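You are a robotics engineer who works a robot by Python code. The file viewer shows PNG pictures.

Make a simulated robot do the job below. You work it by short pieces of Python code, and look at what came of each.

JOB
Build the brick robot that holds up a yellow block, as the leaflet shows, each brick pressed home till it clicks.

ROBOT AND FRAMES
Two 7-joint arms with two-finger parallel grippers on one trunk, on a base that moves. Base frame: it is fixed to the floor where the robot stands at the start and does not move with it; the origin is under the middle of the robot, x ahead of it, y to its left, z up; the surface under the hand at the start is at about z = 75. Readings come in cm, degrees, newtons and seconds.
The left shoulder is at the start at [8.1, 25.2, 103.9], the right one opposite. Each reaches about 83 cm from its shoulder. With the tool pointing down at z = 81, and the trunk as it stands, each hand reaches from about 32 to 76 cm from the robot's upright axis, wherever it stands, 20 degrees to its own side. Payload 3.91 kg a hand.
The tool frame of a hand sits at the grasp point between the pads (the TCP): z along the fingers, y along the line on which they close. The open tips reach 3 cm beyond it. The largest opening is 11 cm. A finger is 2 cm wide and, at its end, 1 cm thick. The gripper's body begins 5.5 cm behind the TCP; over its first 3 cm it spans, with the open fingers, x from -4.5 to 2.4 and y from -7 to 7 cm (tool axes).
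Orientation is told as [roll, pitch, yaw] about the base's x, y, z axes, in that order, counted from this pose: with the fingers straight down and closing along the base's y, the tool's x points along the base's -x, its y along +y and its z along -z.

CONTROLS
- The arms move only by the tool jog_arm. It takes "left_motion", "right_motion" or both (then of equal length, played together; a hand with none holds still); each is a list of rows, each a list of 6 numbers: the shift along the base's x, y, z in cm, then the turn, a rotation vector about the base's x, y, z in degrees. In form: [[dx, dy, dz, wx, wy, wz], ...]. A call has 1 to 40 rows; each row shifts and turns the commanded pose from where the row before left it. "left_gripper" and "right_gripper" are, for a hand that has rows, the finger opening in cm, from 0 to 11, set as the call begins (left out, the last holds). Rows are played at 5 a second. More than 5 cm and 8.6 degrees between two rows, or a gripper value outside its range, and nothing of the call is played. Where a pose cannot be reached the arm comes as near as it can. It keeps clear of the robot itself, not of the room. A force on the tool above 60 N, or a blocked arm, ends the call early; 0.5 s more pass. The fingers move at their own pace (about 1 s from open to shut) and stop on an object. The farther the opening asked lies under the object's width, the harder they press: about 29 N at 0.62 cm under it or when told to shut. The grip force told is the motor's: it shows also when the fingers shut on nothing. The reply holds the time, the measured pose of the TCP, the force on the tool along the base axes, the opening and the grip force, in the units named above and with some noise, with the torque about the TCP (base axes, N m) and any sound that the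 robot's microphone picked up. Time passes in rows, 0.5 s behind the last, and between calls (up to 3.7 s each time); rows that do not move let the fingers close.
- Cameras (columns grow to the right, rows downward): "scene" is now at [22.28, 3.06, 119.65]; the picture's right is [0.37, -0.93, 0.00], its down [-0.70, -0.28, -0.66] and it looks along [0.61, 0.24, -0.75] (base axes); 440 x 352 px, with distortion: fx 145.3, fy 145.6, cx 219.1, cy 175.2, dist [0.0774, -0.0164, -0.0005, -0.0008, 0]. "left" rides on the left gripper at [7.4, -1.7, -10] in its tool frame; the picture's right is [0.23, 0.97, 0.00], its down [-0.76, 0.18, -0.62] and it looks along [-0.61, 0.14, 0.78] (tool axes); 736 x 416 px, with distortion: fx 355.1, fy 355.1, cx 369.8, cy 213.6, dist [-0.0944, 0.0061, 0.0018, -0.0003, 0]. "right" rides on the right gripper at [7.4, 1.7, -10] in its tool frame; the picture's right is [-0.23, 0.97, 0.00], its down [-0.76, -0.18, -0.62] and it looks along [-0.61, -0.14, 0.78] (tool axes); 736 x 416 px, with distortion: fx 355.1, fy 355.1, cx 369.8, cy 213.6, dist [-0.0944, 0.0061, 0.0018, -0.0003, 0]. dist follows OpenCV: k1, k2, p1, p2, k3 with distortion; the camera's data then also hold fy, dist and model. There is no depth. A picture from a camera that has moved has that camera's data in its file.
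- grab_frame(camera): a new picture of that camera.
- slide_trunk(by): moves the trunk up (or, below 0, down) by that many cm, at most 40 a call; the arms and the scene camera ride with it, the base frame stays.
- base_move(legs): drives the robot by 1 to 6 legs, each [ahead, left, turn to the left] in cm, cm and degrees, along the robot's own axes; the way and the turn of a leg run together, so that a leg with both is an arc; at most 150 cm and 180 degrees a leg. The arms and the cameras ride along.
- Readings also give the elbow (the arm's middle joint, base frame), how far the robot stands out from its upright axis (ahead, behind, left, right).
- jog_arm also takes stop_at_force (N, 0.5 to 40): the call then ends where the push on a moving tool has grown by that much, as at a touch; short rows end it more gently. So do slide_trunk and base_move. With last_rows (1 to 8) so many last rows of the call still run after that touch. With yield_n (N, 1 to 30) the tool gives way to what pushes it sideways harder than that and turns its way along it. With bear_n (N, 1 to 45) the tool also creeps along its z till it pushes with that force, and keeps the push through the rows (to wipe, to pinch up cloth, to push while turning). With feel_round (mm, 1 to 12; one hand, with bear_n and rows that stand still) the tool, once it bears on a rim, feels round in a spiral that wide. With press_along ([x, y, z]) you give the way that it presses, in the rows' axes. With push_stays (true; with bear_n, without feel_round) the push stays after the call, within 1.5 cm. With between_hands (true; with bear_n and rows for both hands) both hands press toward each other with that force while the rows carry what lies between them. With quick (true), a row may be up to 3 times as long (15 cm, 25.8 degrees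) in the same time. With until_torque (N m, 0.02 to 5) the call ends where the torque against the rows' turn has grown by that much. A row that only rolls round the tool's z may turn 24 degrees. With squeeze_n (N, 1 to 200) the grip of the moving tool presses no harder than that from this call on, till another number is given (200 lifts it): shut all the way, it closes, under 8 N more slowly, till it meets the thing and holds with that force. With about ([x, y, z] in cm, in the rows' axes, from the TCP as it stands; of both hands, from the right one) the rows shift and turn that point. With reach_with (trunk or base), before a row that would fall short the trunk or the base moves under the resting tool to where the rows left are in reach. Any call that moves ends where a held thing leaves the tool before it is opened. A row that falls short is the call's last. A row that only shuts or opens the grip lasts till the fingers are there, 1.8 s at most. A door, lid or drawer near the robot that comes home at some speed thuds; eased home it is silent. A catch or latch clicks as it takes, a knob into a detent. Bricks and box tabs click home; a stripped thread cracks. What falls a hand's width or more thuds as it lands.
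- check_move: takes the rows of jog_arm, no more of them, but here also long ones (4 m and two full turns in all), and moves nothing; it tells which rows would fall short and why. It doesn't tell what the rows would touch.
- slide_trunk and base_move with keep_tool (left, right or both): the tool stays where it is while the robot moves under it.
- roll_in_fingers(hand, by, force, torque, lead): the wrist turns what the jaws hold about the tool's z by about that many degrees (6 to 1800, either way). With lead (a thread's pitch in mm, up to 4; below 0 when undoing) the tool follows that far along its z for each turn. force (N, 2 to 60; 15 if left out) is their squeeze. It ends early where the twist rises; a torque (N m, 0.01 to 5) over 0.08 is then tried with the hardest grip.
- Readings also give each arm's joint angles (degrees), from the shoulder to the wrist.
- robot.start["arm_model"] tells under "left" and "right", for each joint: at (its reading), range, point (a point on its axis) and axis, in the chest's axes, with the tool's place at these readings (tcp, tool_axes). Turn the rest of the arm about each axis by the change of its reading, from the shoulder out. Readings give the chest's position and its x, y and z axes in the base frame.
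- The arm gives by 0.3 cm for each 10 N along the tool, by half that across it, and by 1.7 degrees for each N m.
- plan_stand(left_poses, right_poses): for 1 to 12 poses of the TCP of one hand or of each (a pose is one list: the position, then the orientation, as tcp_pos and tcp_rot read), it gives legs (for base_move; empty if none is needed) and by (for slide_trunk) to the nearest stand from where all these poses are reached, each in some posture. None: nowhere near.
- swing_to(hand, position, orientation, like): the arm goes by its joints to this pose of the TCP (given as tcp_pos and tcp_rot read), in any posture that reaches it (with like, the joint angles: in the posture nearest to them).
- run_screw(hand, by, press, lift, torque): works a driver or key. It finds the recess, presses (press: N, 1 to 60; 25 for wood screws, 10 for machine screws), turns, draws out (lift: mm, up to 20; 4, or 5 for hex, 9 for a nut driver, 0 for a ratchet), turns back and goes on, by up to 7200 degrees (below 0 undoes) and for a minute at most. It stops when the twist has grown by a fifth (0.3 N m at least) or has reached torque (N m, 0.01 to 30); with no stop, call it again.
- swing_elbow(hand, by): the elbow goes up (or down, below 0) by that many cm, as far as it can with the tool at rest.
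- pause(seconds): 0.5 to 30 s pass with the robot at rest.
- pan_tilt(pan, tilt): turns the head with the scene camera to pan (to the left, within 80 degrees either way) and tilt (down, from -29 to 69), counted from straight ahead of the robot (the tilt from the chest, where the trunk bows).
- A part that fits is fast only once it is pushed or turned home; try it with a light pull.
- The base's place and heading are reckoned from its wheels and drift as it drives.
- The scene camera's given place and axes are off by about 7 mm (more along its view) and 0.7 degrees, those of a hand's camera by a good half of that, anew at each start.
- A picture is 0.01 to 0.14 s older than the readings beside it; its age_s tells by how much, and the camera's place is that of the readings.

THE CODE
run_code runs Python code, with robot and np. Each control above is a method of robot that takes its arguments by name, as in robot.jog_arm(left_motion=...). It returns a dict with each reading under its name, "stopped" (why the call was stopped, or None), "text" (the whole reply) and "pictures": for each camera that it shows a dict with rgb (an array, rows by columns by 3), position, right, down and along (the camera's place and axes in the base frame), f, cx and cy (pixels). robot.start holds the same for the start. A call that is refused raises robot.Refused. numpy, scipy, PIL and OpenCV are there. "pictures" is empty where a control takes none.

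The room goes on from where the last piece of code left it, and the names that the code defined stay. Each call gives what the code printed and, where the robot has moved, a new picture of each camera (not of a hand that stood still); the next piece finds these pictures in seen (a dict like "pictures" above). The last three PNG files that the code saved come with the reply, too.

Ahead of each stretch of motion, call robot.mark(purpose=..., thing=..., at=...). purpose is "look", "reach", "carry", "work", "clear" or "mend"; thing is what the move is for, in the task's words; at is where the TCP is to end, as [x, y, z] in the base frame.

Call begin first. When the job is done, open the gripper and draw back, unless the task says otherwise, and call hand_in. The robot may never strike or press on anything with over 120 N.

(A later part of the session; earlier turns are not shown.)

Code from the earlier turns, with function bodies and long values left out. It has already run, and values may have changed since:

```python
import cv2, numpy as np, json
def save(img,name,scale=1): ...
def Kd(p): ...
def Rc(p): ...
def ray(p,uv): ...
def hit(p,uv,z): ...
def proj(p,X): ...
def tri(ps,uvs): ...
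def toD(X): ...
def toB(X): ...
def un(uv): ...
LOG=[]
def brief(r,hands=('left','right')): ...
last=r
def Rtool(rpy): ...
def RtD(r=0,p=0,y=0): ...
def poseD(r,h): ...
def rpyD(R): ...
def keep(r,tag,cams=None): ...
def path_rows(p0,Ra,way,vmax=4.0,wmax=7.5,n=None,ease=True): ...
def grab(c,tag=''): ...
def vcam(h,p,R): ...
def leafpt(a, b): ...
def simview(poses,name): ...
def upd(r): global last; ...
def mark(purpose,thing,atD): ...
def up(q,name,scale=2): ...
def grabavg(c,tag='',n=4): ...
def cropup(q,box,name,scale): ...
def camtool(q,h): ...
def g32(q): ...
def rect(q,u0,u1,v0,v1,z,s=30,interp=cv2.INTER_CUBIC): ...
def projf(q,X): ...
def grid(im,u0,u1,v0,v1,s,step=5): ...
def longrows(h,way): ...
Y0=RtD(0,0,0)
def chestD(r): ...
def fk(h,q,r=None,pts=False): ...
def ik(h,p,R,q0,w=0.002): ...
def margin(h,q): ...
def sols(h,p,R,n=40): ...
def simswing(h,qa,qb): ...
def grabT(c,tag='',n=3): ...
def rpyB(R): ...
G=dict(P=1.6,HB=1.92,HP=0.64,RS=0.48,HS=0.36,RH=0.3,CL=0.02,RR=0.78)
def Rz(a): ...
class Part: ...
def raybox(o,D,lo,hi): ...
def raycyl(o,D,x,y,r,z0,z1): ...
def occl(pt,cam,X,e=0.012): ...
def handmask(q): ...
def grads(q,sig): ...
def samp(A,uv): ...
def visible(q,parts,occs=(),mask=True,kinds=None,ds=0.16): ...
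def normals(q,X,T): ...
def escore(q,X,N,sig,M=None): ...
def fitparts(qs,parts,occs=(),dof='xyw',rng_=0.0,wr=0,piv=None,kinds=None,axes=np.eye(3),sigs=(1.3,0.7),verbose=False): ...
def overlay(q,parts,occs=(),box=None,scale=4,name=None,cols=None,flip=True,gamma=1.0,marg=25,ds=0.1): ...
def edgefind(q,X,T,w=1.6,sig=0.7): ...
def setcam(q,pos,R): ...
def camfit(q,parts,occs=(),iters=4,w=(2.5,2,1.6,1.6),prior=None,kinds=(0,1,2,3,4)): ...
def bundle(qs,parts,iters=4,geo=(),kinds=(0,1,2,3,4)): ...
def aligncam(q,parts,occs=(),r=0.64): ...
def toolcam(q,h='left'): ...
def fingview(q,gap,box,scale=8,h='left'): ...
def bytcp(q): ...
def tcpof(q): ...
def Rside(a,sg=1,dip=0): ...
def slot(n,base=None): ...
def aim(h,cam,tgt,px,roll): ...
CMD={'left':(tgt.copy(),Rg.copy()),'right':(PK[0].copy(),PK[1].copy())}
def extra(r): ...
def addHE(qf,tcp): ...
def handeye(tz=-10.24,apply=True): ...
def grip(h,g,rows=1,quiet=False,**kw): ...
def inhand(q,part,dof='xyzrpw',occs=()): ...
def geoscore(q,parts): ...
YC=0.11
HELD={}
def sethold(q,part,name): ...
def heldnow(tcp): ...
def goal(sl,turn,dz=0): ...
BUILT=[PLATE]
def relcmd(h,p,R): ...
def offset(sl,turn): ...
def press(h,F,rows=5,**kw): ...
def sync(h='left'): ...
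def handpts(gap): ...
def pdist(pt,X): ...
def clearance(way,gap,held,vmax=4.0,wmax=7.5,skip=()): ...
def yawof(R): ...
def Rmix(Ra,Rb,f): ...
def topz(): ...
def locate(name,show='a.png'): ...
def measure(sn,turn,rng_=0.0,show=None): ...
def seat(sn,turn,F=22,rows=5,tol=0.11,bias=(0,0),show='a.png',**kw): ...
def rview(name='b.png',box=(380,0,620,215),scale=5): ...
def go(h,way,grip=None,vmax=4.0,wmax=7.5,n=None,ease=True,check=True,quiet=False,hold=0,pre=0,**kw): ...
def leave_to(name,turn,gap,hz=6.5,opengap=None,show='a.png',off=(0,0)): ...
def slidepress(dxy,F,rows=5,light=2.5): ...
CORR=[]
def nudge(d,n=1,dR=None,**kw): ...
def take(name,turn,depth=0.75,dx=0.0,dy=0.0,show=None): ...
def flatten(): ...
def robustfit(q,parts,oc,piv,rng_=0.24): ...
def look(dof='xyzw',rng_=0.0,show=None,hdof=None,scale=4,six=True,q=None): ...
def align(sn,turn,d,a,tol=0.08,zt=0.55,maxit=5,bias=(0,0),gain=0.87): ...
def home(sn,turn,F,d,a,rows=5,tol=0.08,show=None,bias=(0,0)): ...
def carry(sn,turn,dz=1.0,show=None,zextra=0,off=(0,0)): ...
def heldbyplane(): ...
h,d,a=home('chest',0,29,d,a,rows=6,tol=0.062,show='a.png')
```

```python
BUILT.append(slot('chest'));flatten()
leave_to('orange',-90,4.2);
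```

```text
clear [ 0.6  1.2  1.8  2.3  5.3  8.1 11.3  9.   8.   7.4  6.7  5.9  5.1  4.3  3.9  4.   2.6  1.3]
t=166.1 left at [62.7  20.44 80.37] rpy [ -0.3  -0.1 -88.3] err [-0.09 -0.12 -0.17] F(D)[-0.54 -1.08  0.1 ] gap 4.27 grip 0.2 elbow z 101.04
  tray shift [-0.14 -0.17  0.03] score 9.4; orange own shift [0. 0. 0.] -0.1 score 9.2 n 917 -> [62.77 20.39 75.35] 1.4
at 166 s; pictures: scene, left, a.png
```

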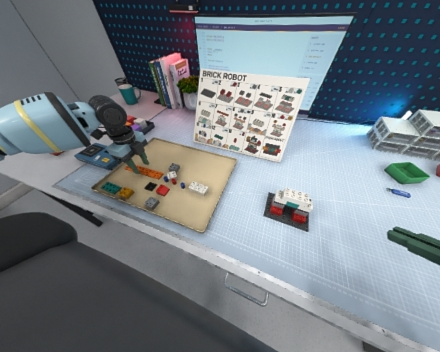

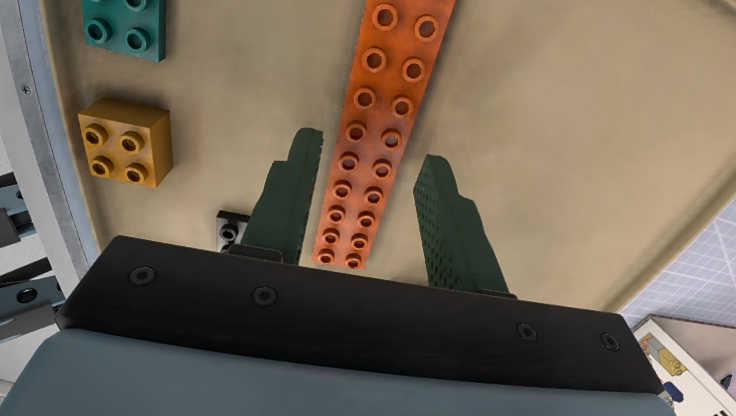

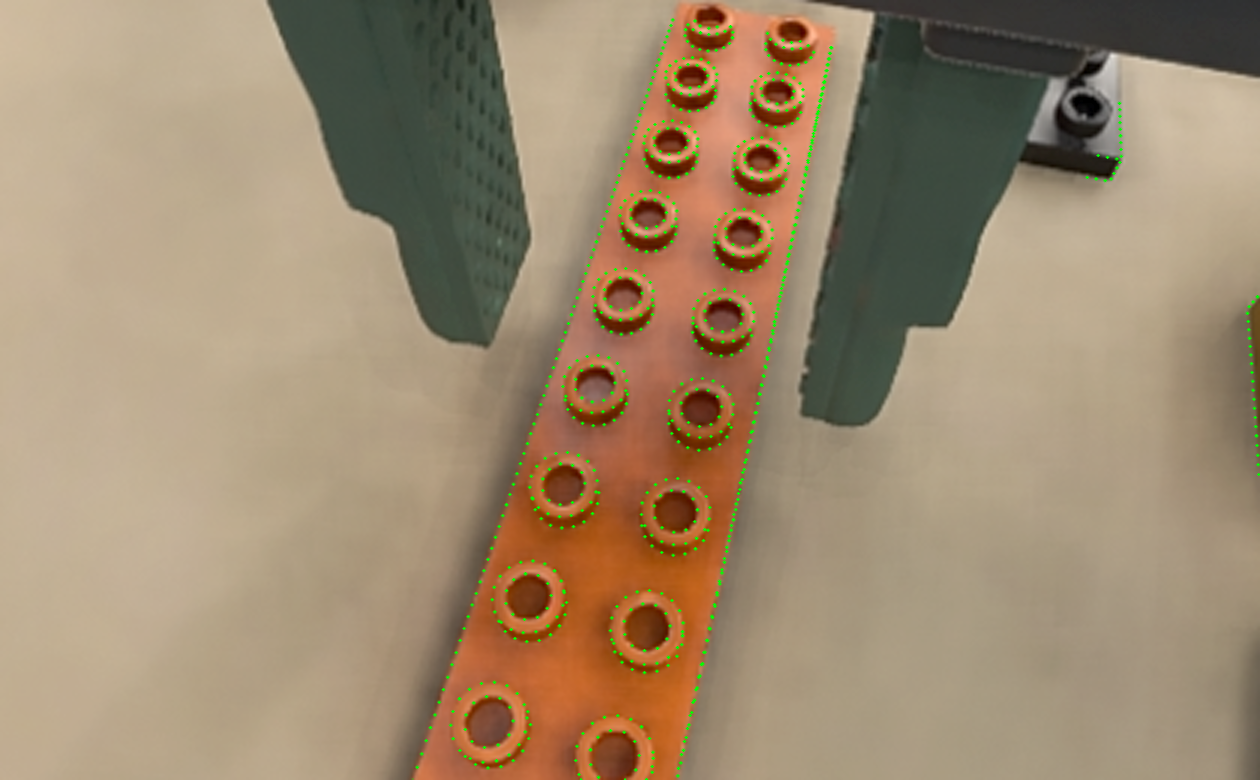

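```python
take('orange',-90,depth=0.14,show='a.png');op=heldbyplane()
d,a=carry('arms',0,dz=1.0,show='a.png')
def rightcheck(sn=None,turn=0,name='b.png',box=(400,0,600,200)):
    q=grabT('right','side');q=bytcp(q);flat=[p.copy() for p in BUILT]
    hb=heldnow(poseD(last,'left')) if HELD else None
    # the left hand's fingers hide part of the model
    p,R=poseD(last,'left');g=last['left_finger_gap'];m=handmask(q).astype(np.uint8)
    for sg in(1,-1):
        for z0,z1,th in((0.2,3.0,1.1),(-5.6,0.4,1.9)):
            pts=np.array([(x,YC+sg*(g/2+y),z) for x in(-1.1,1.1) for y in(0,th) for z in(z0,z1)])@R.T+p
            if 'RC' in globals(): q2=dict(q);setcam(q2,*RC)
            else: q2=q
            if np.linalg.norm(pts.mean(0)-q['position'])<np.linalg.norm(p-q['position'])+0.5:
                cv2.fillConvexPoly(m,cv2.convexHull(projf(q2,pts).astype(np.float32)).round().astype(np.int32),1)
    q['hm']=cv2.dilate(m,np.ones((3,3),np.uint8))>0
    if 'RC' in globals(): setcam(q,*RC)
    oc=[hb] if hb else []
    a0=flat[0].copy();fitparts(q,flat,oc,'xyz',rng_=0.0 if 'RC' in globals() else 0.64,sigs=(2.0,1.3));s=fitparts(q,flat,oc,'xyzrpw',sigs=(1.0,0.7))
    Rm=flat[0].R@a0.R.T;t=flat[0].c-Rm@a0.c;setcam(q,Rm.T@(q['position']-t),Rm.T@Rc(q));globals()['RC']=(q['position'].copy(),Rc(q))
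    print('  side view: cam',q['position'],'score',round(s[0],1),s[1])
    if hb:
        x=hb.copy();view=x.c-q['position'];view[2]=0;view/=np.linalg.norm(view);ax=np.stack([np.array([view[1],-view[0],0]),view,[0,0,1]],1)
        s=fitparts(q,[x],BUILT,'xz',axes=ax,sigs=(0.9,0.7));print('  side view: held part further right by',round((x.c-hb.c)@ax[:,0],3),'(axis',ax[:,0],') higher by',round(x.c[2]-hb.c[2],3),round(s[0],1));oc=[x]
    if name: overlay(q,BUILT+oc,box=box,scale=5,name=name,cols=[(0,255,0)]*len(BUILT)+[(0,255,255)],ds=0.25,gamma=0.8)
    return q
rightcheck();
```

```text
t=167.2 left at [62.8  20.53 78.67] rpy [ -0.3  -0.1 -88.3] err [0.14 0.14 0.18] F(D)[0.17 0.15 0.  ] gap 4.27 grip 0.1 elbow z 100.89
t=167.8 left grip-> gap 3.09 force 29.1 at [62.8  20.53 78.67] rpy [ -0.3  -0.1 -88.3] F(D)[-0.21 -0.24  0.6 ] stop=None
  held orange o [-0.04  0.11  3.32] dz fit 0.0 rel [-89.86   0.1   -0.3 ] score 9.7
floor z 75.348 75.303 own 75.35 (np.float64(9.940074304437752), 483) o by plane [-0.06  0.11  3.37] now [-0.04  0.11  3.32]
clear [2.3 2.3 2.7 4.2 5.3 6.1 6.8 7.4 8.  8.4 8.7 6.3 3.4 2.1 2.  1.9 1.7 0.6]
t=171.9 left at [ 65.99 -34.18  88.17] rpy [ -0.5  -0.1 -90.1] err [-0.12  0.09 -0.12] F(D)[ 0.13 -0.48 -0.8 ] gap 3.09 grip 28.6 elbow z 102.96
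  model [ 66.28 -34.24  75.02] top moved [0.06 0.04 0.01] rpy [ 0.28 -0.1  -0.37] 6-4 [-0.01 -0.03  0.01] score 8.3 752
  brick - slot: [-0.19  0.06  0.87] turn [-0.28  0.3   0.15]
  side view: cam [ 49.19 -60.65  88.33] score 7.4 2081
  side view: held part further right by -0.008 (axis [ 0.84 -0.54  0.  ] ) higher by 0.057 6.5
at 172 s; pictures: scene, left, a.png, b.png
```

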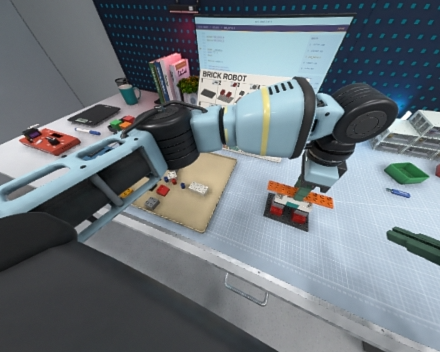

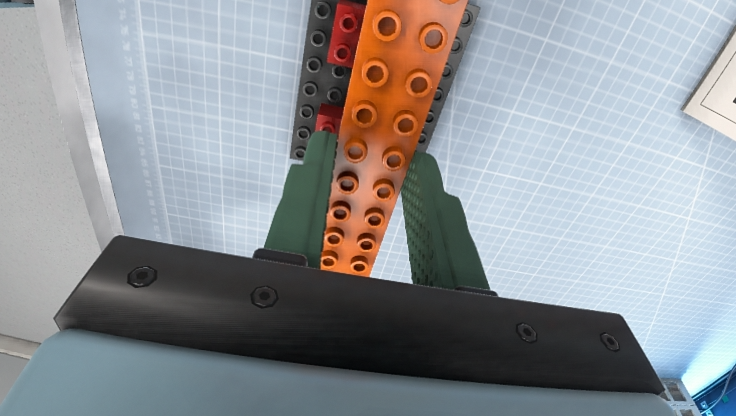

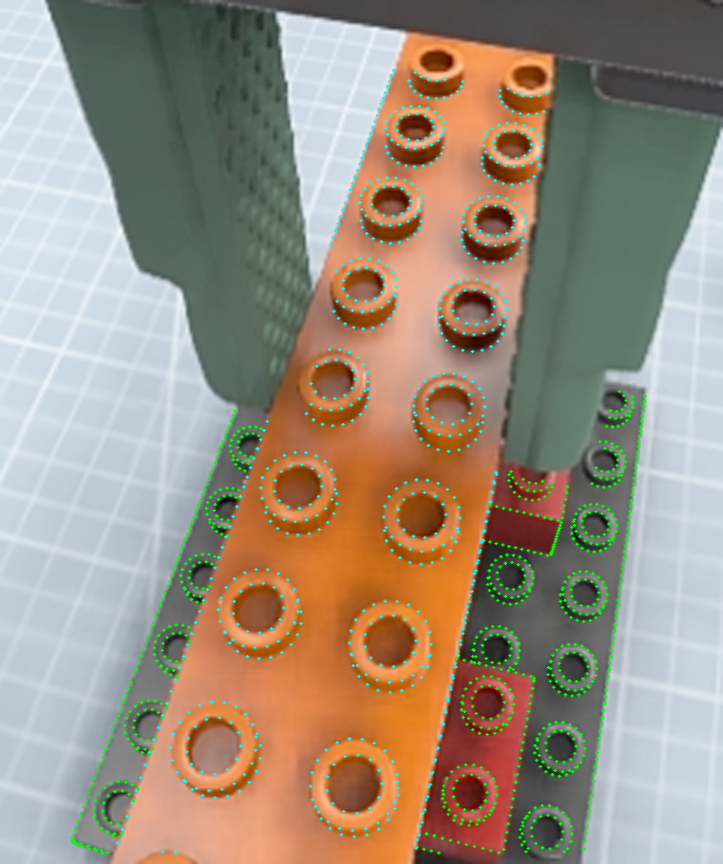

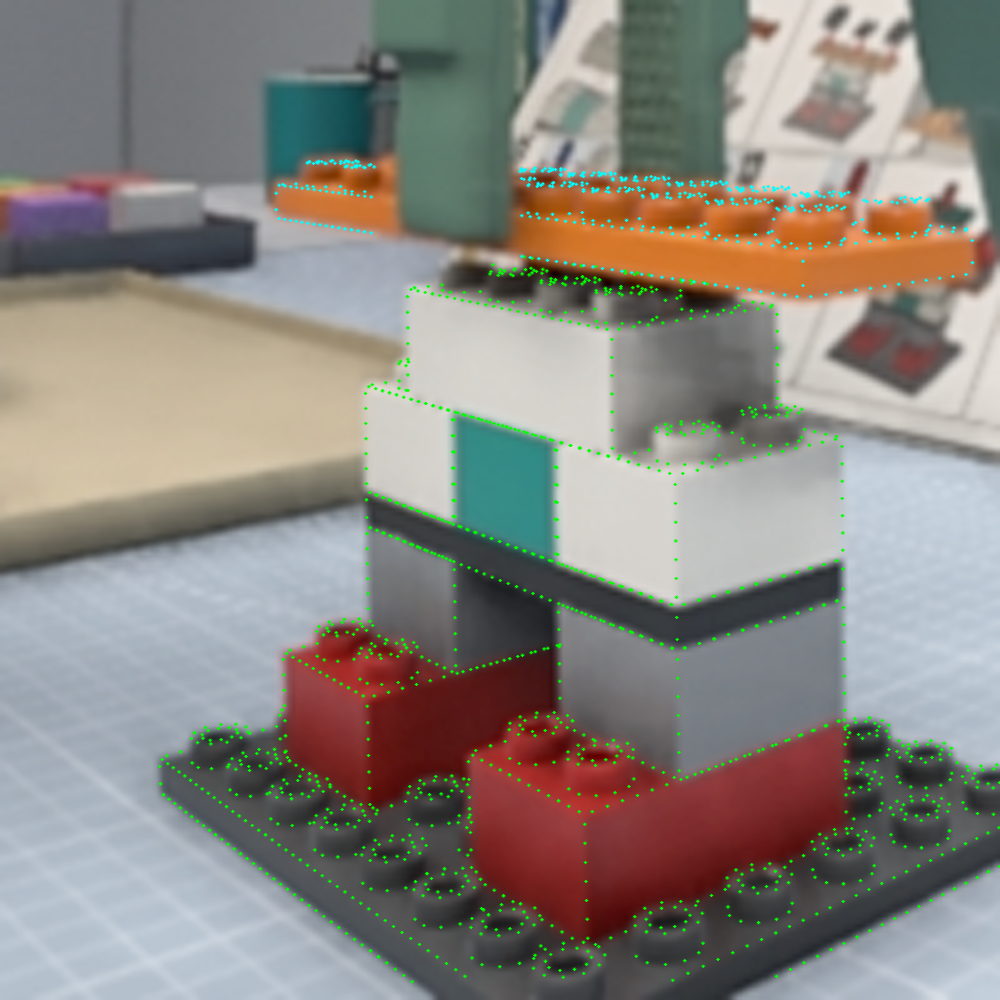

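```python
_half=Part.half
def align(sn,turn,d,a,tol=0.08,zt=0.55,maxit=5,bias=(0,0),gain=0.87):
    rnd=HELD['part'].kind=='round';b=np.r_[bias,0];L=min(3.2,max(HELD['part'].half()))
    for k in range(maxit):
        e=d-b;ok=np.hypot(e[0],e[1])+(0 if rnd else abs(np.radians(a[2]))*(L-0.8)*0.5)<tol
        if ok and d[2]<1.0: return d,a
        dz=zt-d[2]
        if abs(dz)<0.12 or (d[2]<0.75 and d[2]>0.42): dz=0
        mv=np.array([-e[0]*gain,-e[1]*gain,dz]);dR=np.zeros(3)
        if not rnd and abs(np.radians(a[2]))*(L-0.8)>0.025: dR[2]=-a[2]
        for i in(0,1):
            if abs(a[i])>0.9 or (abs(a[i])>0.55 and d[2]>0.85): dR[i]=-a[i]
        if dR.any():
            Rt=poseD(last,'left')[1];arm=Rt@HELD['o'];mv=mv-np.cross(np.radians(dR),arm)
        j0=np.array(last['left_joint angles'])
        r=nudge(mv,n=max(1,int(np.ceil(np.linalg.norm(mv)/0.45))),dR=dR,stop_at_force=6)
        d0=d;d,a=measure(sn,turn)
        CORR.append((mv,dR,d-d0,np.array(last['left_joint angles'])-j0));print('   asked',mv,dR,'got',d-d0)
        if r['stopped']: raise RuntimeError('touched early')
    e=d-b
    if np.hypot(e[0],e[1])<tol: return d,a
    raise RuntimeError('not aligned')
h,d,a=home('arms',0,29,d,a,rows=6,tol=0.06,bias=(0,-0.02),show='a.png');rightcheck();
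```

```text
model [ 66.2  -34.37  74.82] top moved [-0.11 -0.11 -0.2 ] rpy [ 0.12 -0.34 -0.38] 6-4 [-0.02 -0.02  0.01] score 11.6 1046
  brick - slot: [ 0.03 -0.01  0.56] turn [-0.21  0.54  0.03]
   asked [ 0.17 -0.07 -0.32] [0. 0. 0.] got [ 0.23 -0.07 -0.31]
t=173.8 press 29: moved [ 0.14 -0.   -0.43] at [ 66.24 -34.34  87.23] rpy [ -0.1  -0.3 -90.1] F(D)[-1.09  2.38 27.  ] mean [-0.52, 1.46, 17.12] T(D)[ 0.05 -0.01  0.03] gap 3.09 stop=None
  >> heard: click
  model [ 66.33 -34.4   74.97] top moved [ 0.14 -0.04  0.15] rpy [ 0.18 -0.32 -0.18] 6-4 [-0.02 -0.02  0.01] score 12.0 1014
  brick - slot: [ 0.06  0.02 -0.02] turn [-0.38  0.12 -0.06]
  side view: cam [ 49.09 -60.78  88.26] score 7.3 1985
  side view: held part further right by -0.042 (axis [ 0.84 -0.55  0.  ] ) higher by 0.054 6.4
at 174 s; pictures: scene, left, a.png, b.png
```

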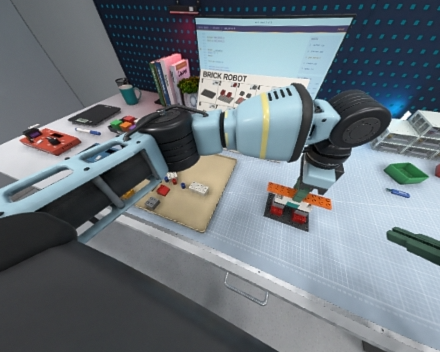

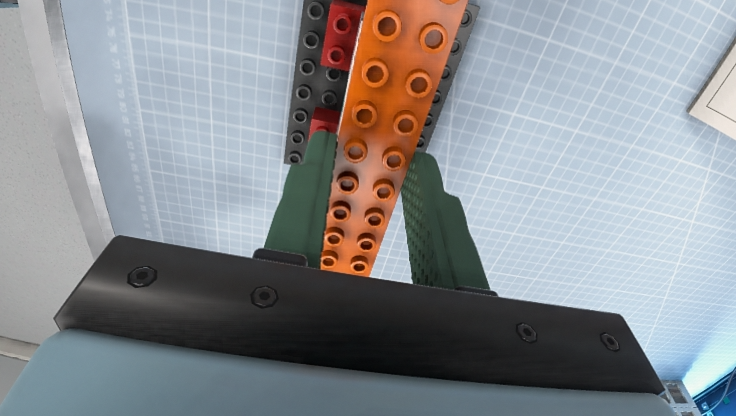

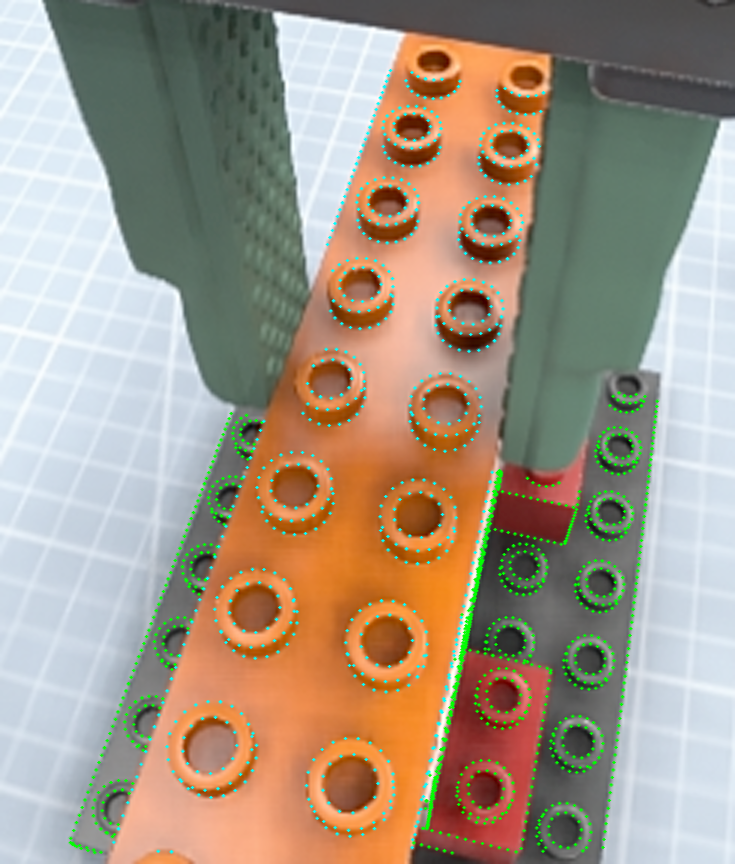

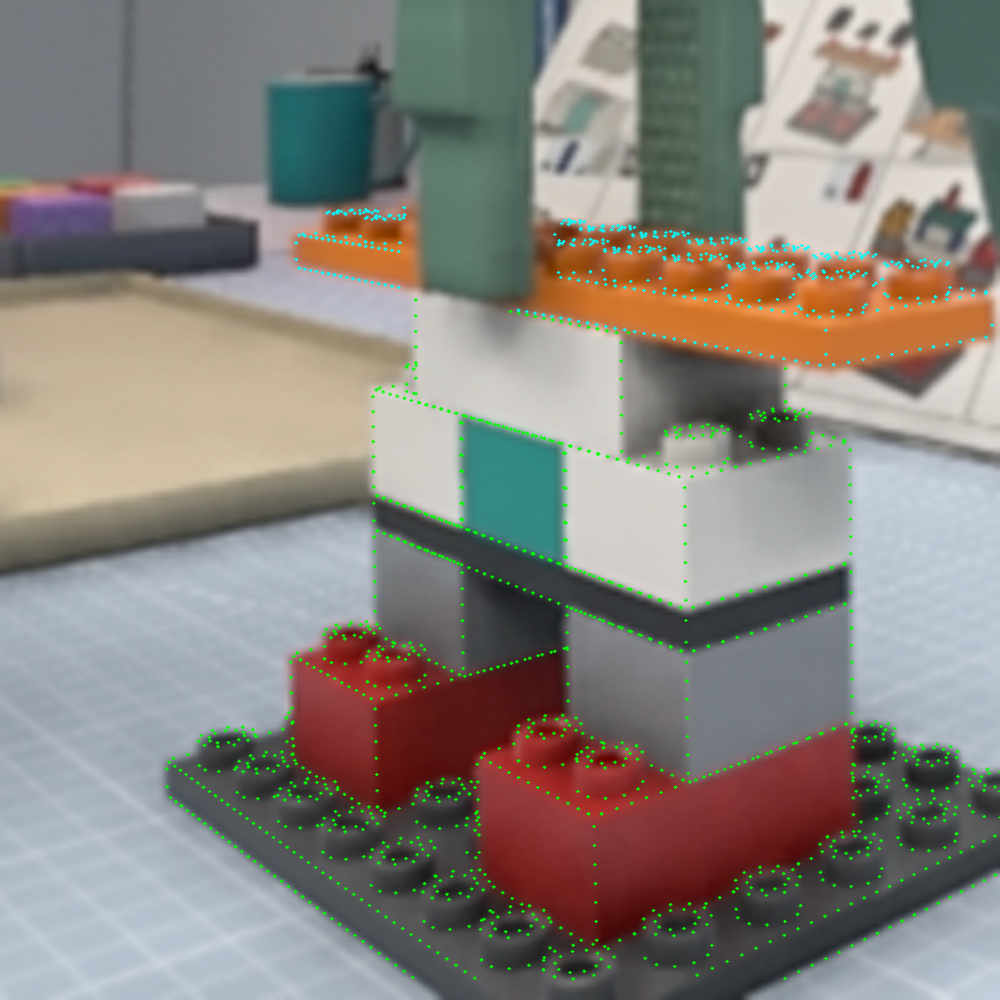

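```python
BUILT.append(slot('arms'));flatten()
leave_to('greyC',0,4.1)
def Rfront(a,dip):
    a=np.radians(a);d=np.radians(dip);z=np.array([np.cos(a)*np.cos(d),np.sin(a)*np.cos(d),-np.sin(d)]);y=np.array([-np.sin(a),np.cos(a),0]);return np.stack([np.cross(y,z),y,z],1)
sync('right');qr=np.array(last['right_joint angles']);print(qr)
ctr=slot('neck').c+[0,0,G['HS']]
for a,dip in((15,18),(25,18),(10,25),(20,28)):
    R=Rfront(a,dip);p=ctr+[-0.5,0,0]-R@[1,0,3]
    way=[(p+[-6,-5,3],R),(p+[0,0,1.0],R),(p,R)]
    rows=path_rows(*CMD['right'],way);q,e=ik('right',p,R,qr)
    print(a,dip,p,len(rows),robot.check_move(right_motion=rows)['text'][:150]);print('   ',q,round(e,2),'elbow',fk('right',q,pts=True)[2][3])
```

```text
clear [0.5 1.8 2.2 2.5 2.6 4.6 7.6 9.5 7.9 7.  6.6 6.5 4.4 3.  2.1 1.3]
t=178.9 left at [51.74  7.43 81.79] rpy [-0.3  0.5 -3.3] err [ 0.    0.17 -0.06] F(D)[-0.35  0.47 -0.7 ] gap 4.1 grip 0.1 elbow z 102.17
  tray shift [-0.06  0.14 -0.08] score 7.3; greyC own shift [-0.01 -0.    0.  ] -0.1 score 5.5 n 306 -> [51.68  7.5  75.27] -3.1
[ 107.9   88.4  -83.5  140.2 -116.3   32.2 -168.6]
15 18 [ 63.33 -35.09  86.88] 9 right hand would fall short: row 2, 3, 4, 5, 6 (row 2: joint 4 at its end (1 is at the shoulder); short by 1.9 cm and 5.0 degrees; another posture of 
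    [ 157.95    2.4  -147.    137.02 -164.     82.88  -27.94] 1.46 elbow [ 51.09 -51.38 120.92]
25 18 [ 63.48 -35.5   86.88] 8 right hand would fall short: row 2, 3, 4, 5 (row 2: joint 4 at its end (1 is at the shoulder); short by 2.5 cm and 5.0 degrees; another posture of the
    [  41.87   13.97  -21.81  137.24 -164.     66.56 -172.  ] 1.82 elbow [ 29.73 -58.63  72.31]
10 25 [ 63.52 -34.83  87.18] 9 right hand would fall short: row 2, 3, 4, 5, 6 (row 2: joint 4 at its end (1 is at the shoulder); short by 1.9 cm and 5.0 degrees; another posture of 
    [ 140.99   24.27 -126.92  136.41 -164.     84.93  -57.26] 0.02 elbow [ 52.65 -63.11 111.84]
20 28 [ 63.74 -35.17  87.3 ] 8 right hand would fall short: row 2, 3, 4, 5 (row 2: joint 4 at its end (1 is at the shoulder); short by 2.6 cm and 6.0 degrees; another posture of the
    [ 130.6    38.09 -113.62  136.94 -164.     72.92  -79.74] 0.49 elbow [ 50.08 -69.99 106.4 ]
at 179 s; pictures: scene, left, a.png
```

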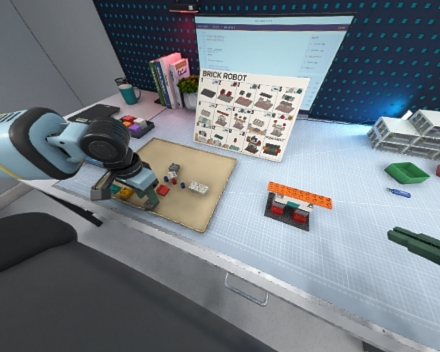

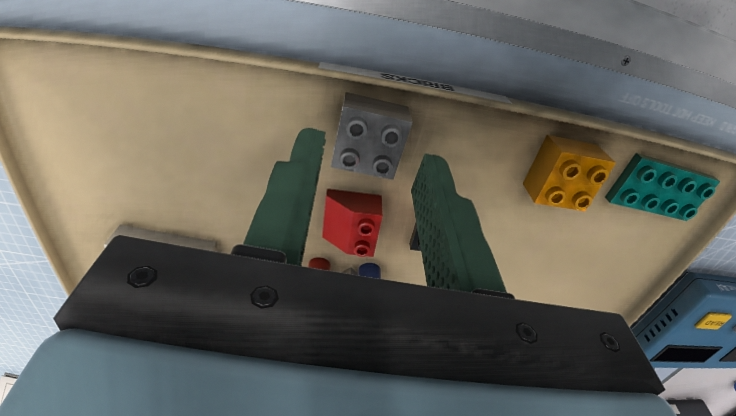

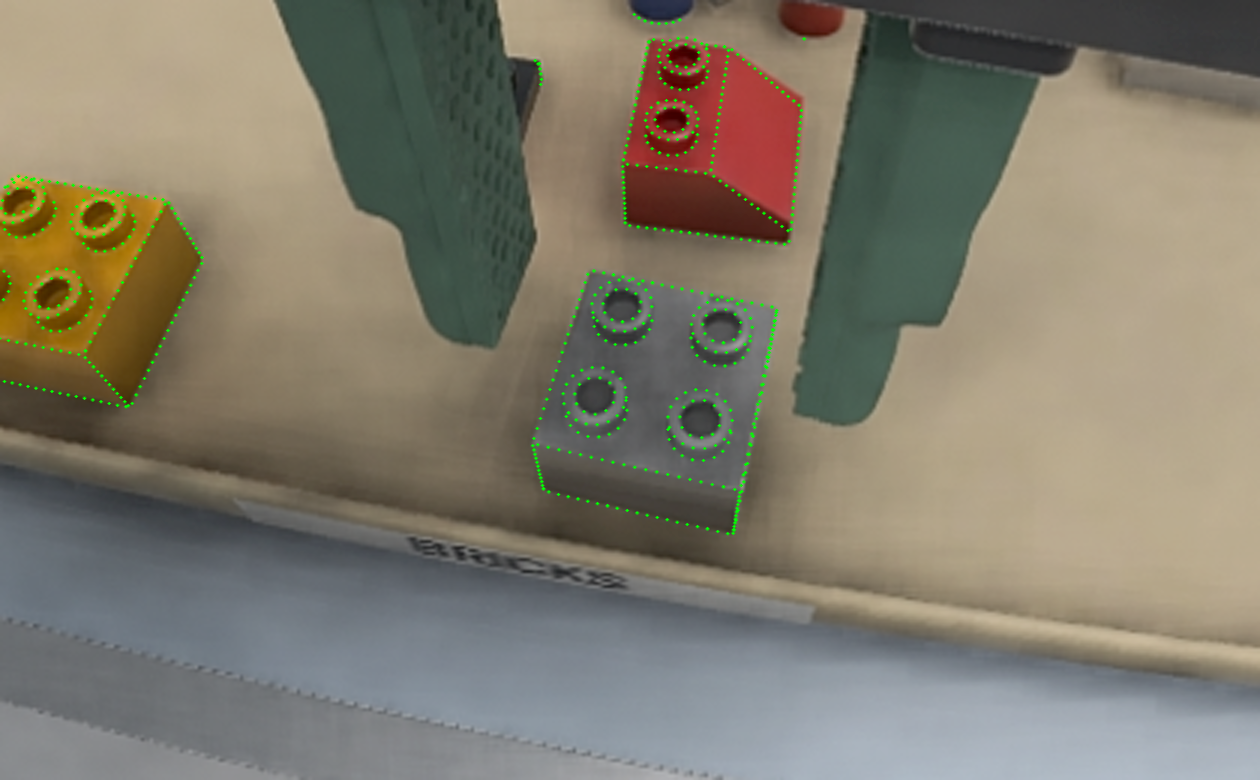

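```python
np.set_printoptions(precision=1)
def family(h,p,R,seeds=60):
    out=[]
    for q in sols(h,p,R,seeds):
        el=fk(h,q,pts=True)[2][3]
        if el[2]>86: out.append((margin(h,q)[[0,1,2,4,5,6]].min(),q,el))
    return out
for a,dip in((10,20),(25,20),(40,20)):
    R=Rfront(a,dip);p=ctr+[-0.5,0,0]-R@[1,0,3];F=family('right',p,R,40);print('az',a,'dip',dip,'wrist',p-19*R[:,2])
    for sg in(1,-1):
        for m,q,el in sorted([f for f in F if np.sign(f[1][5])==sg and f[1][1]<90],key=lambda f:-f[0])[:3]: print('   ',q,'m',round(m),'elbow',el)
np.set_printoptions(precision=2)
print(fk('right',qr,pts=True)[2])
```

```text
az 10 dip 20 wrist [ 45.8 -38.   93.5]
    [ 156.6    3.9 -146.3  136.7 -164.    83.7  -28.2] m 0 elbow [ 51.5 -52.2 120.3]
    [ 156.6    3.9 -146.3  136.7 -164.    83.7  -28.2] m 0 elbow [ 51.5 -52.2 120.3]
    [ 156.6    3.9 -146.3  136.7 -164.    83.7  -28.2] m 0 elbow [ 51.5 -52.2 120.3]
    [ 127.    30.  -117.5  136.7    4.7  -91.5  111.5] m 24 elbow [ 52.4 -65.9 104.6]
    [ 121.7   32.1 -112.2  136.7    2.9  -91.8  106.1] m 23 elbow [ 51.9 -67.  102.1]
az 25 dip 20 wrist [ 47.4 -43.   93.5]
    [ 126.6   42.  -117.8  137.9   -3.2  -68.8  103. ] m 29 elbow [ 48.8 -71.9 104.2]
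    [ 133.3   38.9 -125.   137.9   -3.8  -69.2  109.7] m 22 elbow [ 49.6 -70.6 107.1]
    [ 145.1   30.3 -138.   137.9   -4.9  -70.2  124.4] m 9 elbow [ 50.7 -66.7 113. ]
az 40 dip 20 wrist [ 50.2 -47.5  93.5]
    [  73.    49.5  -56.7  134.7 -161.3   47.  -135.1] m 3 elbow [ 38.5 -75.3  87. ]
    [ 143.9   42.7 -137.2  134.7  162.8   46.1  -62. ] m 1 elbow [ 47.3 -72.7 111.1]
    [  77.3   51.1  -61.5  134.7 -163.2   46.  -130.7] m 1 elbow [ 39.2 -75.9  88.6]
    [ 79.7  51.9 -64.3 134.7  15.7 -45.5  51.8] m 70 elbow [ 39.6 -76.2  89.4]
    [ 92.1  54.4 -78.2 134.7  10.2 -43.6  63.4] m 69 elbow [ 41.2 -77.   93.3]
    [ 70.5  48.3 -53.6 134.7  20.  -47.8  42.1] m 67 elbow [ 38.1 -74.9  86.1]
[[ 22.18 -44.7  104.12]
 [ 22.2  -51.7  104.12]
 [ 22.5  -61.68 104.04]
 [ 26.15 -84.88 103.4 ]
 [ 34.46 -78.99 102.09]
 [ 47.19 -62.54 100.11]
 [ 50.62 -59.66  96.92]]
at 179 s; pictures: none, as the robot has not moved
```

```python
Rh=Rfront(15,18)
for pm,Rm_ in(([64.5,-40,94],Rfront(20,20)),([64,-37,93],Rh)):
  for q0 in([125,35,-115,138,3,-80,105],[100,35,-90,138,3,-80,85]):
    qP,e=ik('right',np.array(pm,float),Rm_,np.array(q0,float));print(pm,qP,e)
    if q0[0]==125 or pm[0]==64: simswing('right',qr,qP)
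```

```text
[64.5, -40, 94] [ 136.69   51.2  -112.88  142.47   11.16  -67.1    97.37] 0.0006893292973703908
0.0 [ 59.04 -52.61  89.06] rpy [-16.38 -52.67  60.23] elbow [ 26.15 -84.88 103.4 ] wrist [ 47.19 -62.54 100.11] cam [ 49.35 -60.58  88.7 ] dev 0.0
0.12 [ 57.45 -45.97  92.07] rpy [ 55.65 -42.64  -8.91] elbow [ 28.78 -84.44 102.9 ] wrist [ 47.85 -60.35  99.95] cam [ 46.23 -51.6   92.24] dev 4.2
0.25 [ 56.52 -41.41  96.08] rpy [ 78.34   1.71 -26.42] elbow [ 31.42 -83.79 102.73] wrist [ 48.34 -58.13  99.91] cam [ 45.79 -46.63  99.99] dev 7.6
0.38 [ 56.78 -38.73  99.87] rpy [ 89.49  50.44 -25.72] elbow [ 34.03 -82.93 102.91] wrist [ 48.65 -55.91  99.97] cam [ 49.44 -46.28 106.72] dev 9.8
0.5 [ 58.28 -37.43 102.38] rpy [-126.27   78.27  114.08] elbow [ 36.55 -81.87 103.4 ] wrist [ 48.77 -53.72 100.08] cam [ 55.36 -48.19 108.14] dev 10.8
0.62 [ 60.56 -37.   102.93] rpy [-99.59  31.35 136.01] elbow [ 38.94 -80.62 104.21] wrist [ 48.72 -51.62 100.22] cam [ 59.71 -49.49 103.93] dev 10.2
0.75 [ 62.86 -37.21 101.38] rpy [-93.19 -14.37 131.72] elbow [ 41.16 -79.19 105.31] wrist [ 48.52 -49.63 100.35] cam [ 59.88 -48.72  97.36] dev 8.1
0.88 [ 64.37 -38.12  98.12] rpy [-77.68 -54.85 110.72] elbow [ 43.17 -77.59 106.67] wrist [ 48.17 -47.78 100.45] cam [ 56.53 -46.05  92.34] dev 4.5
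1.0 [ 64.5 -40.   94. ] rpy [ -0. -70.  20.] elbow [ 44.94 -75.84 108.25] wrist [ 47.71 -46.1  100.5 ] cam [ 52.71 -42.48  90.47] dev 0.0
[64.5, -40, 94] [109.25  53.64 -83.41 142.47  13.6  -70.98  78.63] 0.0006332375332890261
[64, -37, 93] [ 132.14   40.89 -111.26  141.55    8.28  -81.48  102.85] 0.00021656461307264764
0.0 [ 59.04 -52.61  89.06] rpy [-16.38 -52.67  60.23] elbow [ 26.15 -84.88 103.4 ] wrist [ 47.19 -62.54 100.11] cam [ 49.35 -60.58  88.7 ] dev 0.0
0.12 [ 57.46 -45.    92.41] rpy [ 58.35 -42.68  -9.77] elbow [ 29.49 -84.28 102.69] wrist [ 48.05 -59.8   99.73] cam [ 46.33 -50.82  92.31] dev 4.2
0.25 [ 56.46 -39.88  96.84] rpy [ 81.89   3.08 -25.  ] elbow [ 32.81 -83.34 102.34] wrist [ 48.64 -57.    99.51] cam [ 45.84 -45.58 100.33] dev 8.0
0.38 [ 56.78 -36.92 100.87] rpy [ 97.28  52.51 -18.61] elbow [ 36.06 -82.06 102.35] wrist [ 48.95 -54.17  99.39] cam [ 49.59 -45.19 106.99] dev 10.7
0.5 [ 58.44 -35.39 103.27] rpy [-132.71   72.26  108.04] elbow [ 39.17 -80.46 102.72] wrist [ 48.96 -51.38  99.33] cam [ 55.62 -46.73 107.87] dev 11.8
0.62 [ 60.86 -34.67 103.37] rpy [-103.8    26.11  132.93] elbow [ 42.08 -78.55 103.42] wrist [ 48.7  -48.69  99.29] cam [ 59.78 -47.17 103.  ] dev 11.1
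0.75 [ 63.1  -34.53 101.16] rpy [-96.18 -19.16 129.98] elbow [ 44.73 -76.38 104.41] wrist [ 48.18 -46.15  99.22] cam [ 59.53 -45.46  96.12] dev 8.6
0.88 [ 64.3  -35.18  97.31] rpy [-79.73 -58.25 108.35] elbow [ 47.09 -73.95 105.66] wrist [ 47.45 -43.79  99.09] cam [ 55.92 -42.16  91.08] dev 4.7
1.0 [ 64. -37.  93.] rpy [  0. -72.  15.] elbow [ 49.1  -71.3  107.12] wrist [ 46.54 -41.67  98.87] cam [ 52.17 -38.41  89.05] dev 0.0
[64, -37, 93] [106.47  43.66 -85.06 141.55   5.75 -84.    82.45] 0.00017692001875394887
0.0 [ 59.04 -52.61  89.06] rpy [-16.38 -52.67  60.23] elbow [ 26.15 -84.88 103.4 ] wrist [ 47.19 -62.54 100.11] cam [ 49.35 -60.58  88.7 ] dev 0.0
0.12 [ 57.56 -45.19  92.57] rpy [ 57.74 -45.24  -8.77] elbow [ 29.24 -84.33 102.51] wrist [ 47.99 -59.98  99.7 ] cam [ 46.51 -51.12  92.08] dev 4.1
0.25 [ 56.73 -40.33  97.27] rpy [ 83.66  -2.04 -25.45] elbow [ 32.26 -83.47 101.61] wrist [ 48.54 -57.35  99.36] cam [ 45.77 -45.91  99.8 ] dev 8.0
0.38 [ 57.25 -37.84 101.69] rpy [101.14  45.21 -18.57] elbow [ 35.17 -82.31 100.72] wrist [ 48.84 -54.69  99.09] cam [ 48.9  -45.73 106.76] dev 11.0
0.5 [ 59.16 -37.02 104.47] rpy [-162.03   72.09   74.39] elbow [ 37.96 -80.86  99.86] wrist [ 48.88 -52.    98.9 ] cam [ 54.56 -48.02 108.42] dev 12.4
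0.62 [ 61.81 -36.99 104.76] rpy [-111.65   31.45  121.54] elbow [ 40.6  -79.13  99.01] wrist [ 48.67 -49.34  98.78] cam [ 59.16 -49.24 104.13] dev 12.0
0.75 [ 64.14 -37.07 102.47] rpy [-101.68  -14.08  124.08] elbow [ 43.05 -77.13  98.2 ] wrist [ 48.2  -46.71  98.73] cam [ 59.84 -47.56  97.09] dev 9.5
0.88 [ 65.09 -37.01  98.17] rpy [-86.83 -55.67 109.48] elbow [ 45.31 -74.9   97.44] wrist [ 47.49 -44.14  98.76] cam [ 56.67 -43.41  91.41] dev 5.3
1.0 [ 64. -37.  93.] rpy [  0. -72.  15.] elbow [ 47.34 -72.45  96.73] wrist [ 46.54 -41.67  98.87] cam [ 52.17 -38.41  89.05] dev 0.0
at 179 s; pictures: none, as the robot has not moved
```

```python
Rh=Rfront(12,12);pm=np.array([63.3,-35.8,92.0])
qP,e=ik('right',pm,Rh,np.array([112,38,-92,140,5,-88,88.]));print(qP,e);simswing('right',qr,qP)
mark('reach','orange 2x10 plate (hold it down)',ctr+[-0.8,0,0]-Rh@[1,0,3])
r=upd(robot.swing_to(hand='right',position=[float(x) for x in toB(pm)[0]],orientation=rpyB(Rh),like=[float(x) for x in qP]))
brief(r,['right','left']);extra(r);print(toD(r['right_elbow']));sync('right');del RC
qR=grabT('right');up(qR,'a.png')
```

```text
[109.16  38.99 -95.22 140.95  -6.03 -90.62  90.36] 0.00031223813971501094
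0.0 [ 59.04 -52.61  89.06] rpy [-16.38 -52.67  60.23] elbow [ 26.15 -84.88 103.4 ] wrist [ 47.19 -62.54 100.11] cam [ 49.35 -60.58  88.7 ] dev 0.0
0.12 [ 57.52 -44.84  92.25] rpy [ 58.31 -45.17  -8.84] elbow [ 29.56 -84.25 102.39] wrist [ 48.04 -59.73  99.28] cam [ 46.5  -50.83  91.73] dev 3.9
0.25 [ 56.52 -39.67  96.64] rpy [ 84.22  -1.55 -24.72] elbow [ 32.88 -83.25 101.43] wrist [ 48.57 -56.83  98.55] cam [ 45.65 -45.43  99.14] dev 7.9
0.38 [ 56.84 -36.9  100.76] rpy [102.4   45.79 -16.42] elbow [ 36.09 -81.88 100.51] wrist [ 48.79 -53.87  97.9 ] cam [ 48.69 -45.06 105.72] dev 10.9
0.5 [ 58.54 -35.78 103.29] rpy [-160.82   70.71   77.14] elbow [ 39.14 -80.16  99.66] wrist [ 48.68 -50.9   97.35] cam [ 54.25 -46.99 106.97] dev 12.3
0.62 [ 61.   -35.48 103.43] rpy [-113.46   30.15  122.09] elbow [ 41.99 -78.11  98.88] wrist [ 48.25 -47.95  96.88] cam [ 58.68 -47.77 102.36] dev 11.7
0.75 [ 63.22 -35.43 101.1 ] rpy [-104.53  -14.97  125.4 ] elbow [ 44.62 -75.76  98.17] wrist [ 47.5  -45.07  96.49] cam [ 59.19 -45.74  95.18] dev 9.1
0.88 [ 64.17 -35.47  96.92] rpy [-94.01 -56.45 114.45] elbow [ 46.99 -73.12  97.54] wrist [ 46.45 -42.29  96.19] cam [ 56.07 -41.45  89.43] dev 5.0
1.0 [ 63.3 -35.8  92. ] rpy [ -0. -78.  12.] elbow [ 49.07 -70.24  97.  ] wrist [ 45.12 -39.65  95.95] cam [ 51.87 -36.49  86.84] dev 0.0
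t=185.3 stopped=None
 right: D[ 63.31 -35.79  92.  ] rot[-0.2, -78.0, 34.5] F[0.0, -0.5, 0.1] T[0.01, 0.0, 0.0] gap 0.48 grip 0.1 q[103.3, 39.4, -90.0, 140.9, -7.6, -89.7, 85.9]
 left: D[51.76  7.37 81.77] rot[-0.3, 0.5, 18.6] F[-0.1, -0.6, 0.8] T[0.01, -0.01, -0.03] gap 4.1 grip 0.0 q[107.0, 77.8, -79.6, 132.7, 84.3, -88.4, 51.0]
[[ 48.5  -70.57  94.8 ]]
at 185 s; pictures: scene, right, a.png
```

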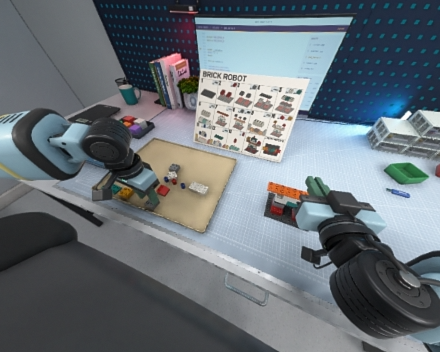

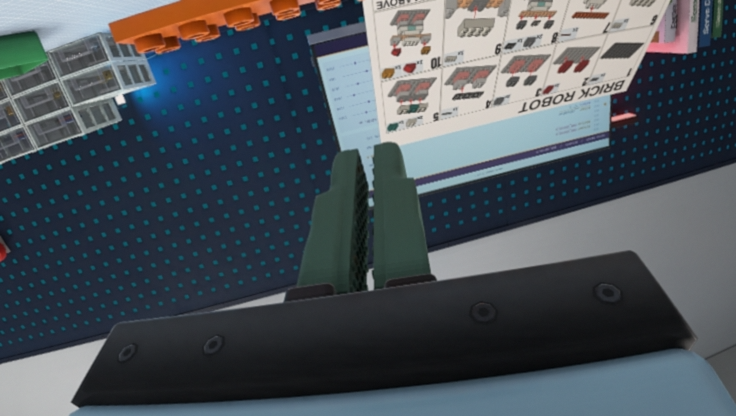

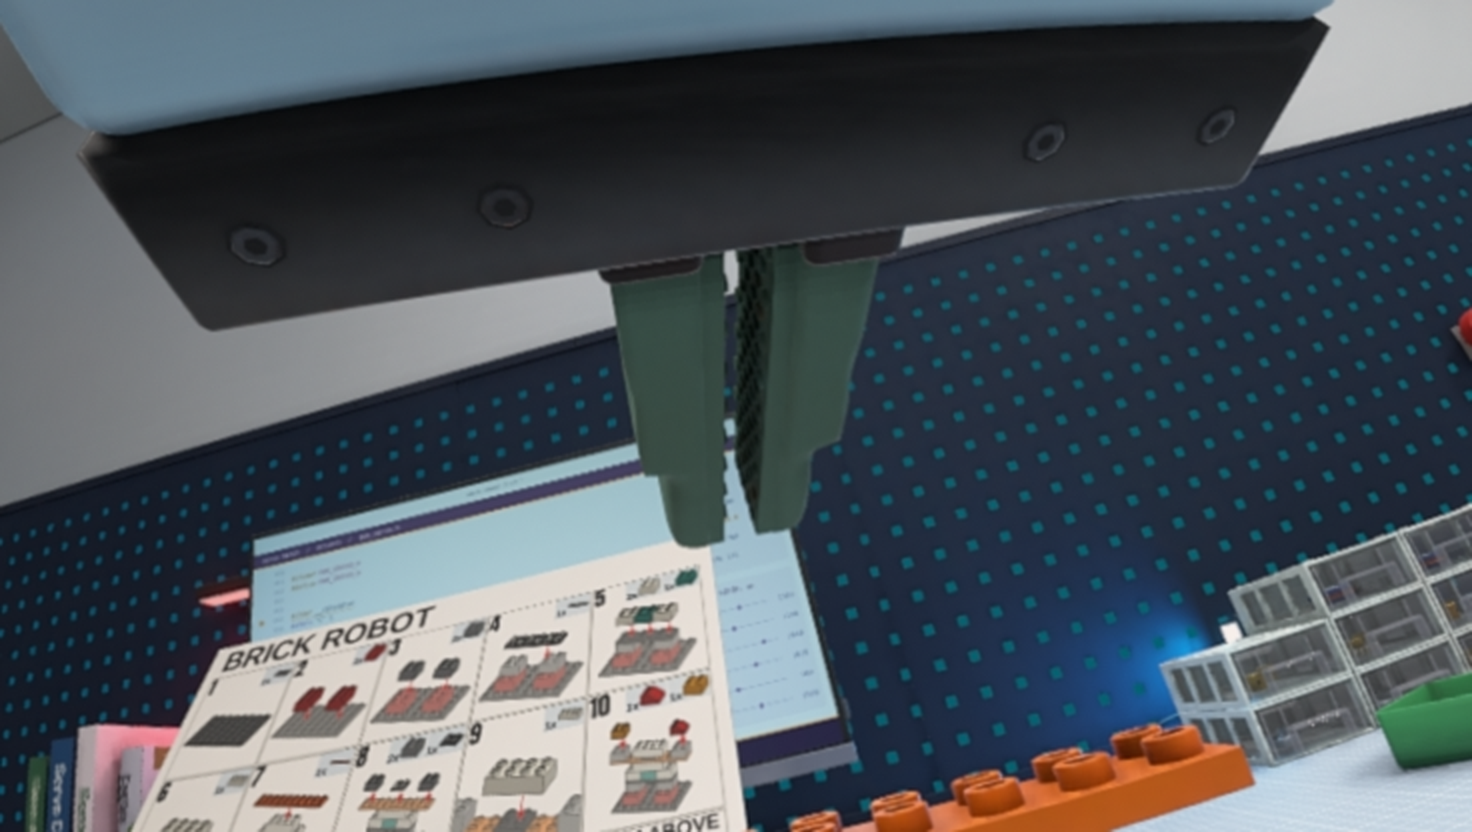

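```python
ph=ctr+[-0.7,0,0]-Rh@[1,0,3];print(ph)
def both_check(wayR,wayL):
    rr=longrows('right',wayR);rl=longrows('left',wayL);Z=[[0.]*6]
    return robot.check_move(right_motion=rr+Z*len(rl),left_motion=Z*len(rr)+rl)['text']
YM=RtD(0,0,-90);zt=slot('handL').c[2]+3.75;c=ctr
for dzr,dzl in((0,0),(2.56,1.92)):
    print(both_check([(ph+[0,0,dzr],Rh)],[([52,7.4,86],Y0),([c[0],c[1]+20,zt+dzl+3],YM),([c[0],c[1]+6.4,zt+dzl+2],YM),([c[0],c[1]+6.4,zt+dzl],YM),([c[0],c[1]+6.4,zt+dzl+5],YM),([c[0],c[1]-6.4,zt+dzl+5],YM),([c[0],c[1]-6.4,zt+dzl],YM)]))
```

```text
[ 62.92 -35.    86.61]
left hand would fall short: row 7, 8 (row 7: the arm would meet the robot's body; short by 1.5 cm and 0.0 degrees; the last pose is in reach with the trunk moved by 5.0 cm; with reach_with the robot looks for a place from which the rows are in reach)
left hand would fall short: row 7, 8 (row 7: the arm would meet the robot's body; short by 2.0 cm and 0.0 degrees; no clear posture reaches the last pose from here; it does with the base 0.0 cm ahead and -10.0 to the left; it does with the tool turned by [6.0, -14.0, 0.0] degrees about the base axes; with reach_with the robot looks for a place from which the rows are in reach)
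at 185 s; pictures: scene
```

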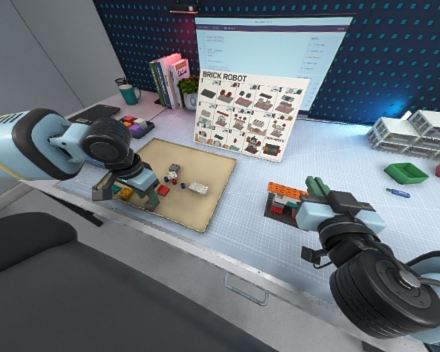

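```python
ql=np.array(last['left_joint angles']);qr=np.array(last['right_joint angles'])
np.set_printoptions(precision=1)
for sh in(0,-5,-7,-9):
    off=np.array([0,-sh,0.])
    print('shift',sh)
    for nm,p,R,h,q0 in(('L right end',[c[0],c[1]-6.4,zt+2],YM,'left',[118,-8,-88,65,80,-90,-15]),('L bodyR (was ok)',[66,-37.5,84],YM,'left',[112,-8,-85,68,78,-92,-15]),('L tealP',[52,25.4,78.5],Y0,'left',ql),('R hold',ph,Rh,'right',qr),('R hold az20',ph,Rfront(20,12),'right',qr)):
        q,e=ik(h,np.array(p)+off,R,np.array(q0,float));print('  ',nm,q,round(e,2),'elbow',fk(h,q,pts=True)[2][3]-off)
np.set_printoptions(precision=2)
print([(r['left_joint angles'],poseD(r,'left')[0].round(1)) for r in LOG if poseD(r,'left')[0][1]<-37][-2:])
```

```text
shift 0
   L right end [124.9 -15.9 -81.7  54.8  86.7 -97.3 -19.6] 0.0 elbow [ 53.2 -13.1 105.6]
   L bodyR (was ok) [116.4  -8.5 -82.2  65.9  80.1 -95.2 -16.7] 0.0 elbow [ 54.3  -9.  100.8]
   L tealP [104.   94.  -83.7 112.4  86.2 -77.5  18.7] 0.0 elbow [ 22.7  32.2 104.4]
   R hold [ 97.7  37.7 -95.6 136.6 -17.4 -88.1  89.1] 0.0 elbow [ 47.5 -69.6  91.8]
   R hold az20 [ 98.7  43.  -96.  137.5 -17.1 -76.   88.8] 0.0 elbow [ 46.1 -72.1  93. ]
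shift -5
   L right end [124.1  -5.8 -81.6  68.2  87.6 -98.  -16.3] 0.0 elbow [ 54.8 -12.5 105.2]
   L bodyR (was ok) [115.7   0.6 -81.9  76.6  80.7 -96.  -15.2] 0.0 elbow [ 55.1  -8.7 100.3]
   L tealP [104.3  95.2 -84.1 104.2  88.4 -76.9   9.1] 0.0 elbow [ 22.   27.2 104.6]
   R hold [ 97.8  27.5 -95.3 131.5 -16.4 -93.1  88.2] 0.0 elbow [ 50.  -69.3  90.7]
   R hold az20 [ 98.8  32.6 -95.8 133.2 -15.8 -82.   87.7] 0.0 elbow [ 49.1 -72.   91.7]
shift -7
   L right end [123.9  -2.1 -81.6  72.5  88.  -98.2 -15.6] 0.0 elbow [ 55.2 -12.3 105. ]
   L bodyR (was ok) [115.5   4.1 -81.7  80.3  81.  -96.2 -15. ] 0.0 elbow [ 55.2  -8.7 100.1]
   L tealP [104.4  95.3 -84.3 100.6  89.3 -76.8   5.3] 0.0 elbow [ 22.   25.2 104.6]
   R hold [ 97.8  23.6 -95.2 129.1 -16.  -94.6  87.9] 0.0 elbow [ 50.7 -69.1  90.4]
   R hold az20 [ 98.9  28.6 -95.7 131.  -15.4 -83.8  87.4] 0.0 elbow [ 50.  -71.9  91.3]
shift -9
   L right end [123.7   1.4 -81.5  76.4  88.4 -98.4 -15.3] 0.0 elbow [ 55.4 -12.3 104.9]
   L bodyR (was ok) [115.3   7.5 -81.6  83.6  81.2 -96.4 -15.1] 0.0 elbow [ 55.1  -8.8 100. ]
   L tealP [104.4  95.1 -84.3  96.8  90.1 -76.7   1.5] 0.0 elbow [ 22.   23.2 104.5]
   R hold [ 97.9  19.8 -95.1 126.5 -15.7 -95.8  87.7] 0.0 elbow [ 51.3 -69.   90.1]
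   R hold az20 [ 98.9  24.7 -95.6 128.7 -15.  -85.4  87.2] 0.0 elbow [ 50.8 -71.7  91. ]
[([115.1, -8.7, -80.2, 65.9, 78.0, -96.5, -16.7], array([ 66. , -37.5,  83.6])), ([115.1, -8.6, -80.1, 65.9, 78.0, -96.6, -16.8], array([ 66.1, -37.6,  83.7]))]
at 185 s; pictures: none, as the robot has not moved
```

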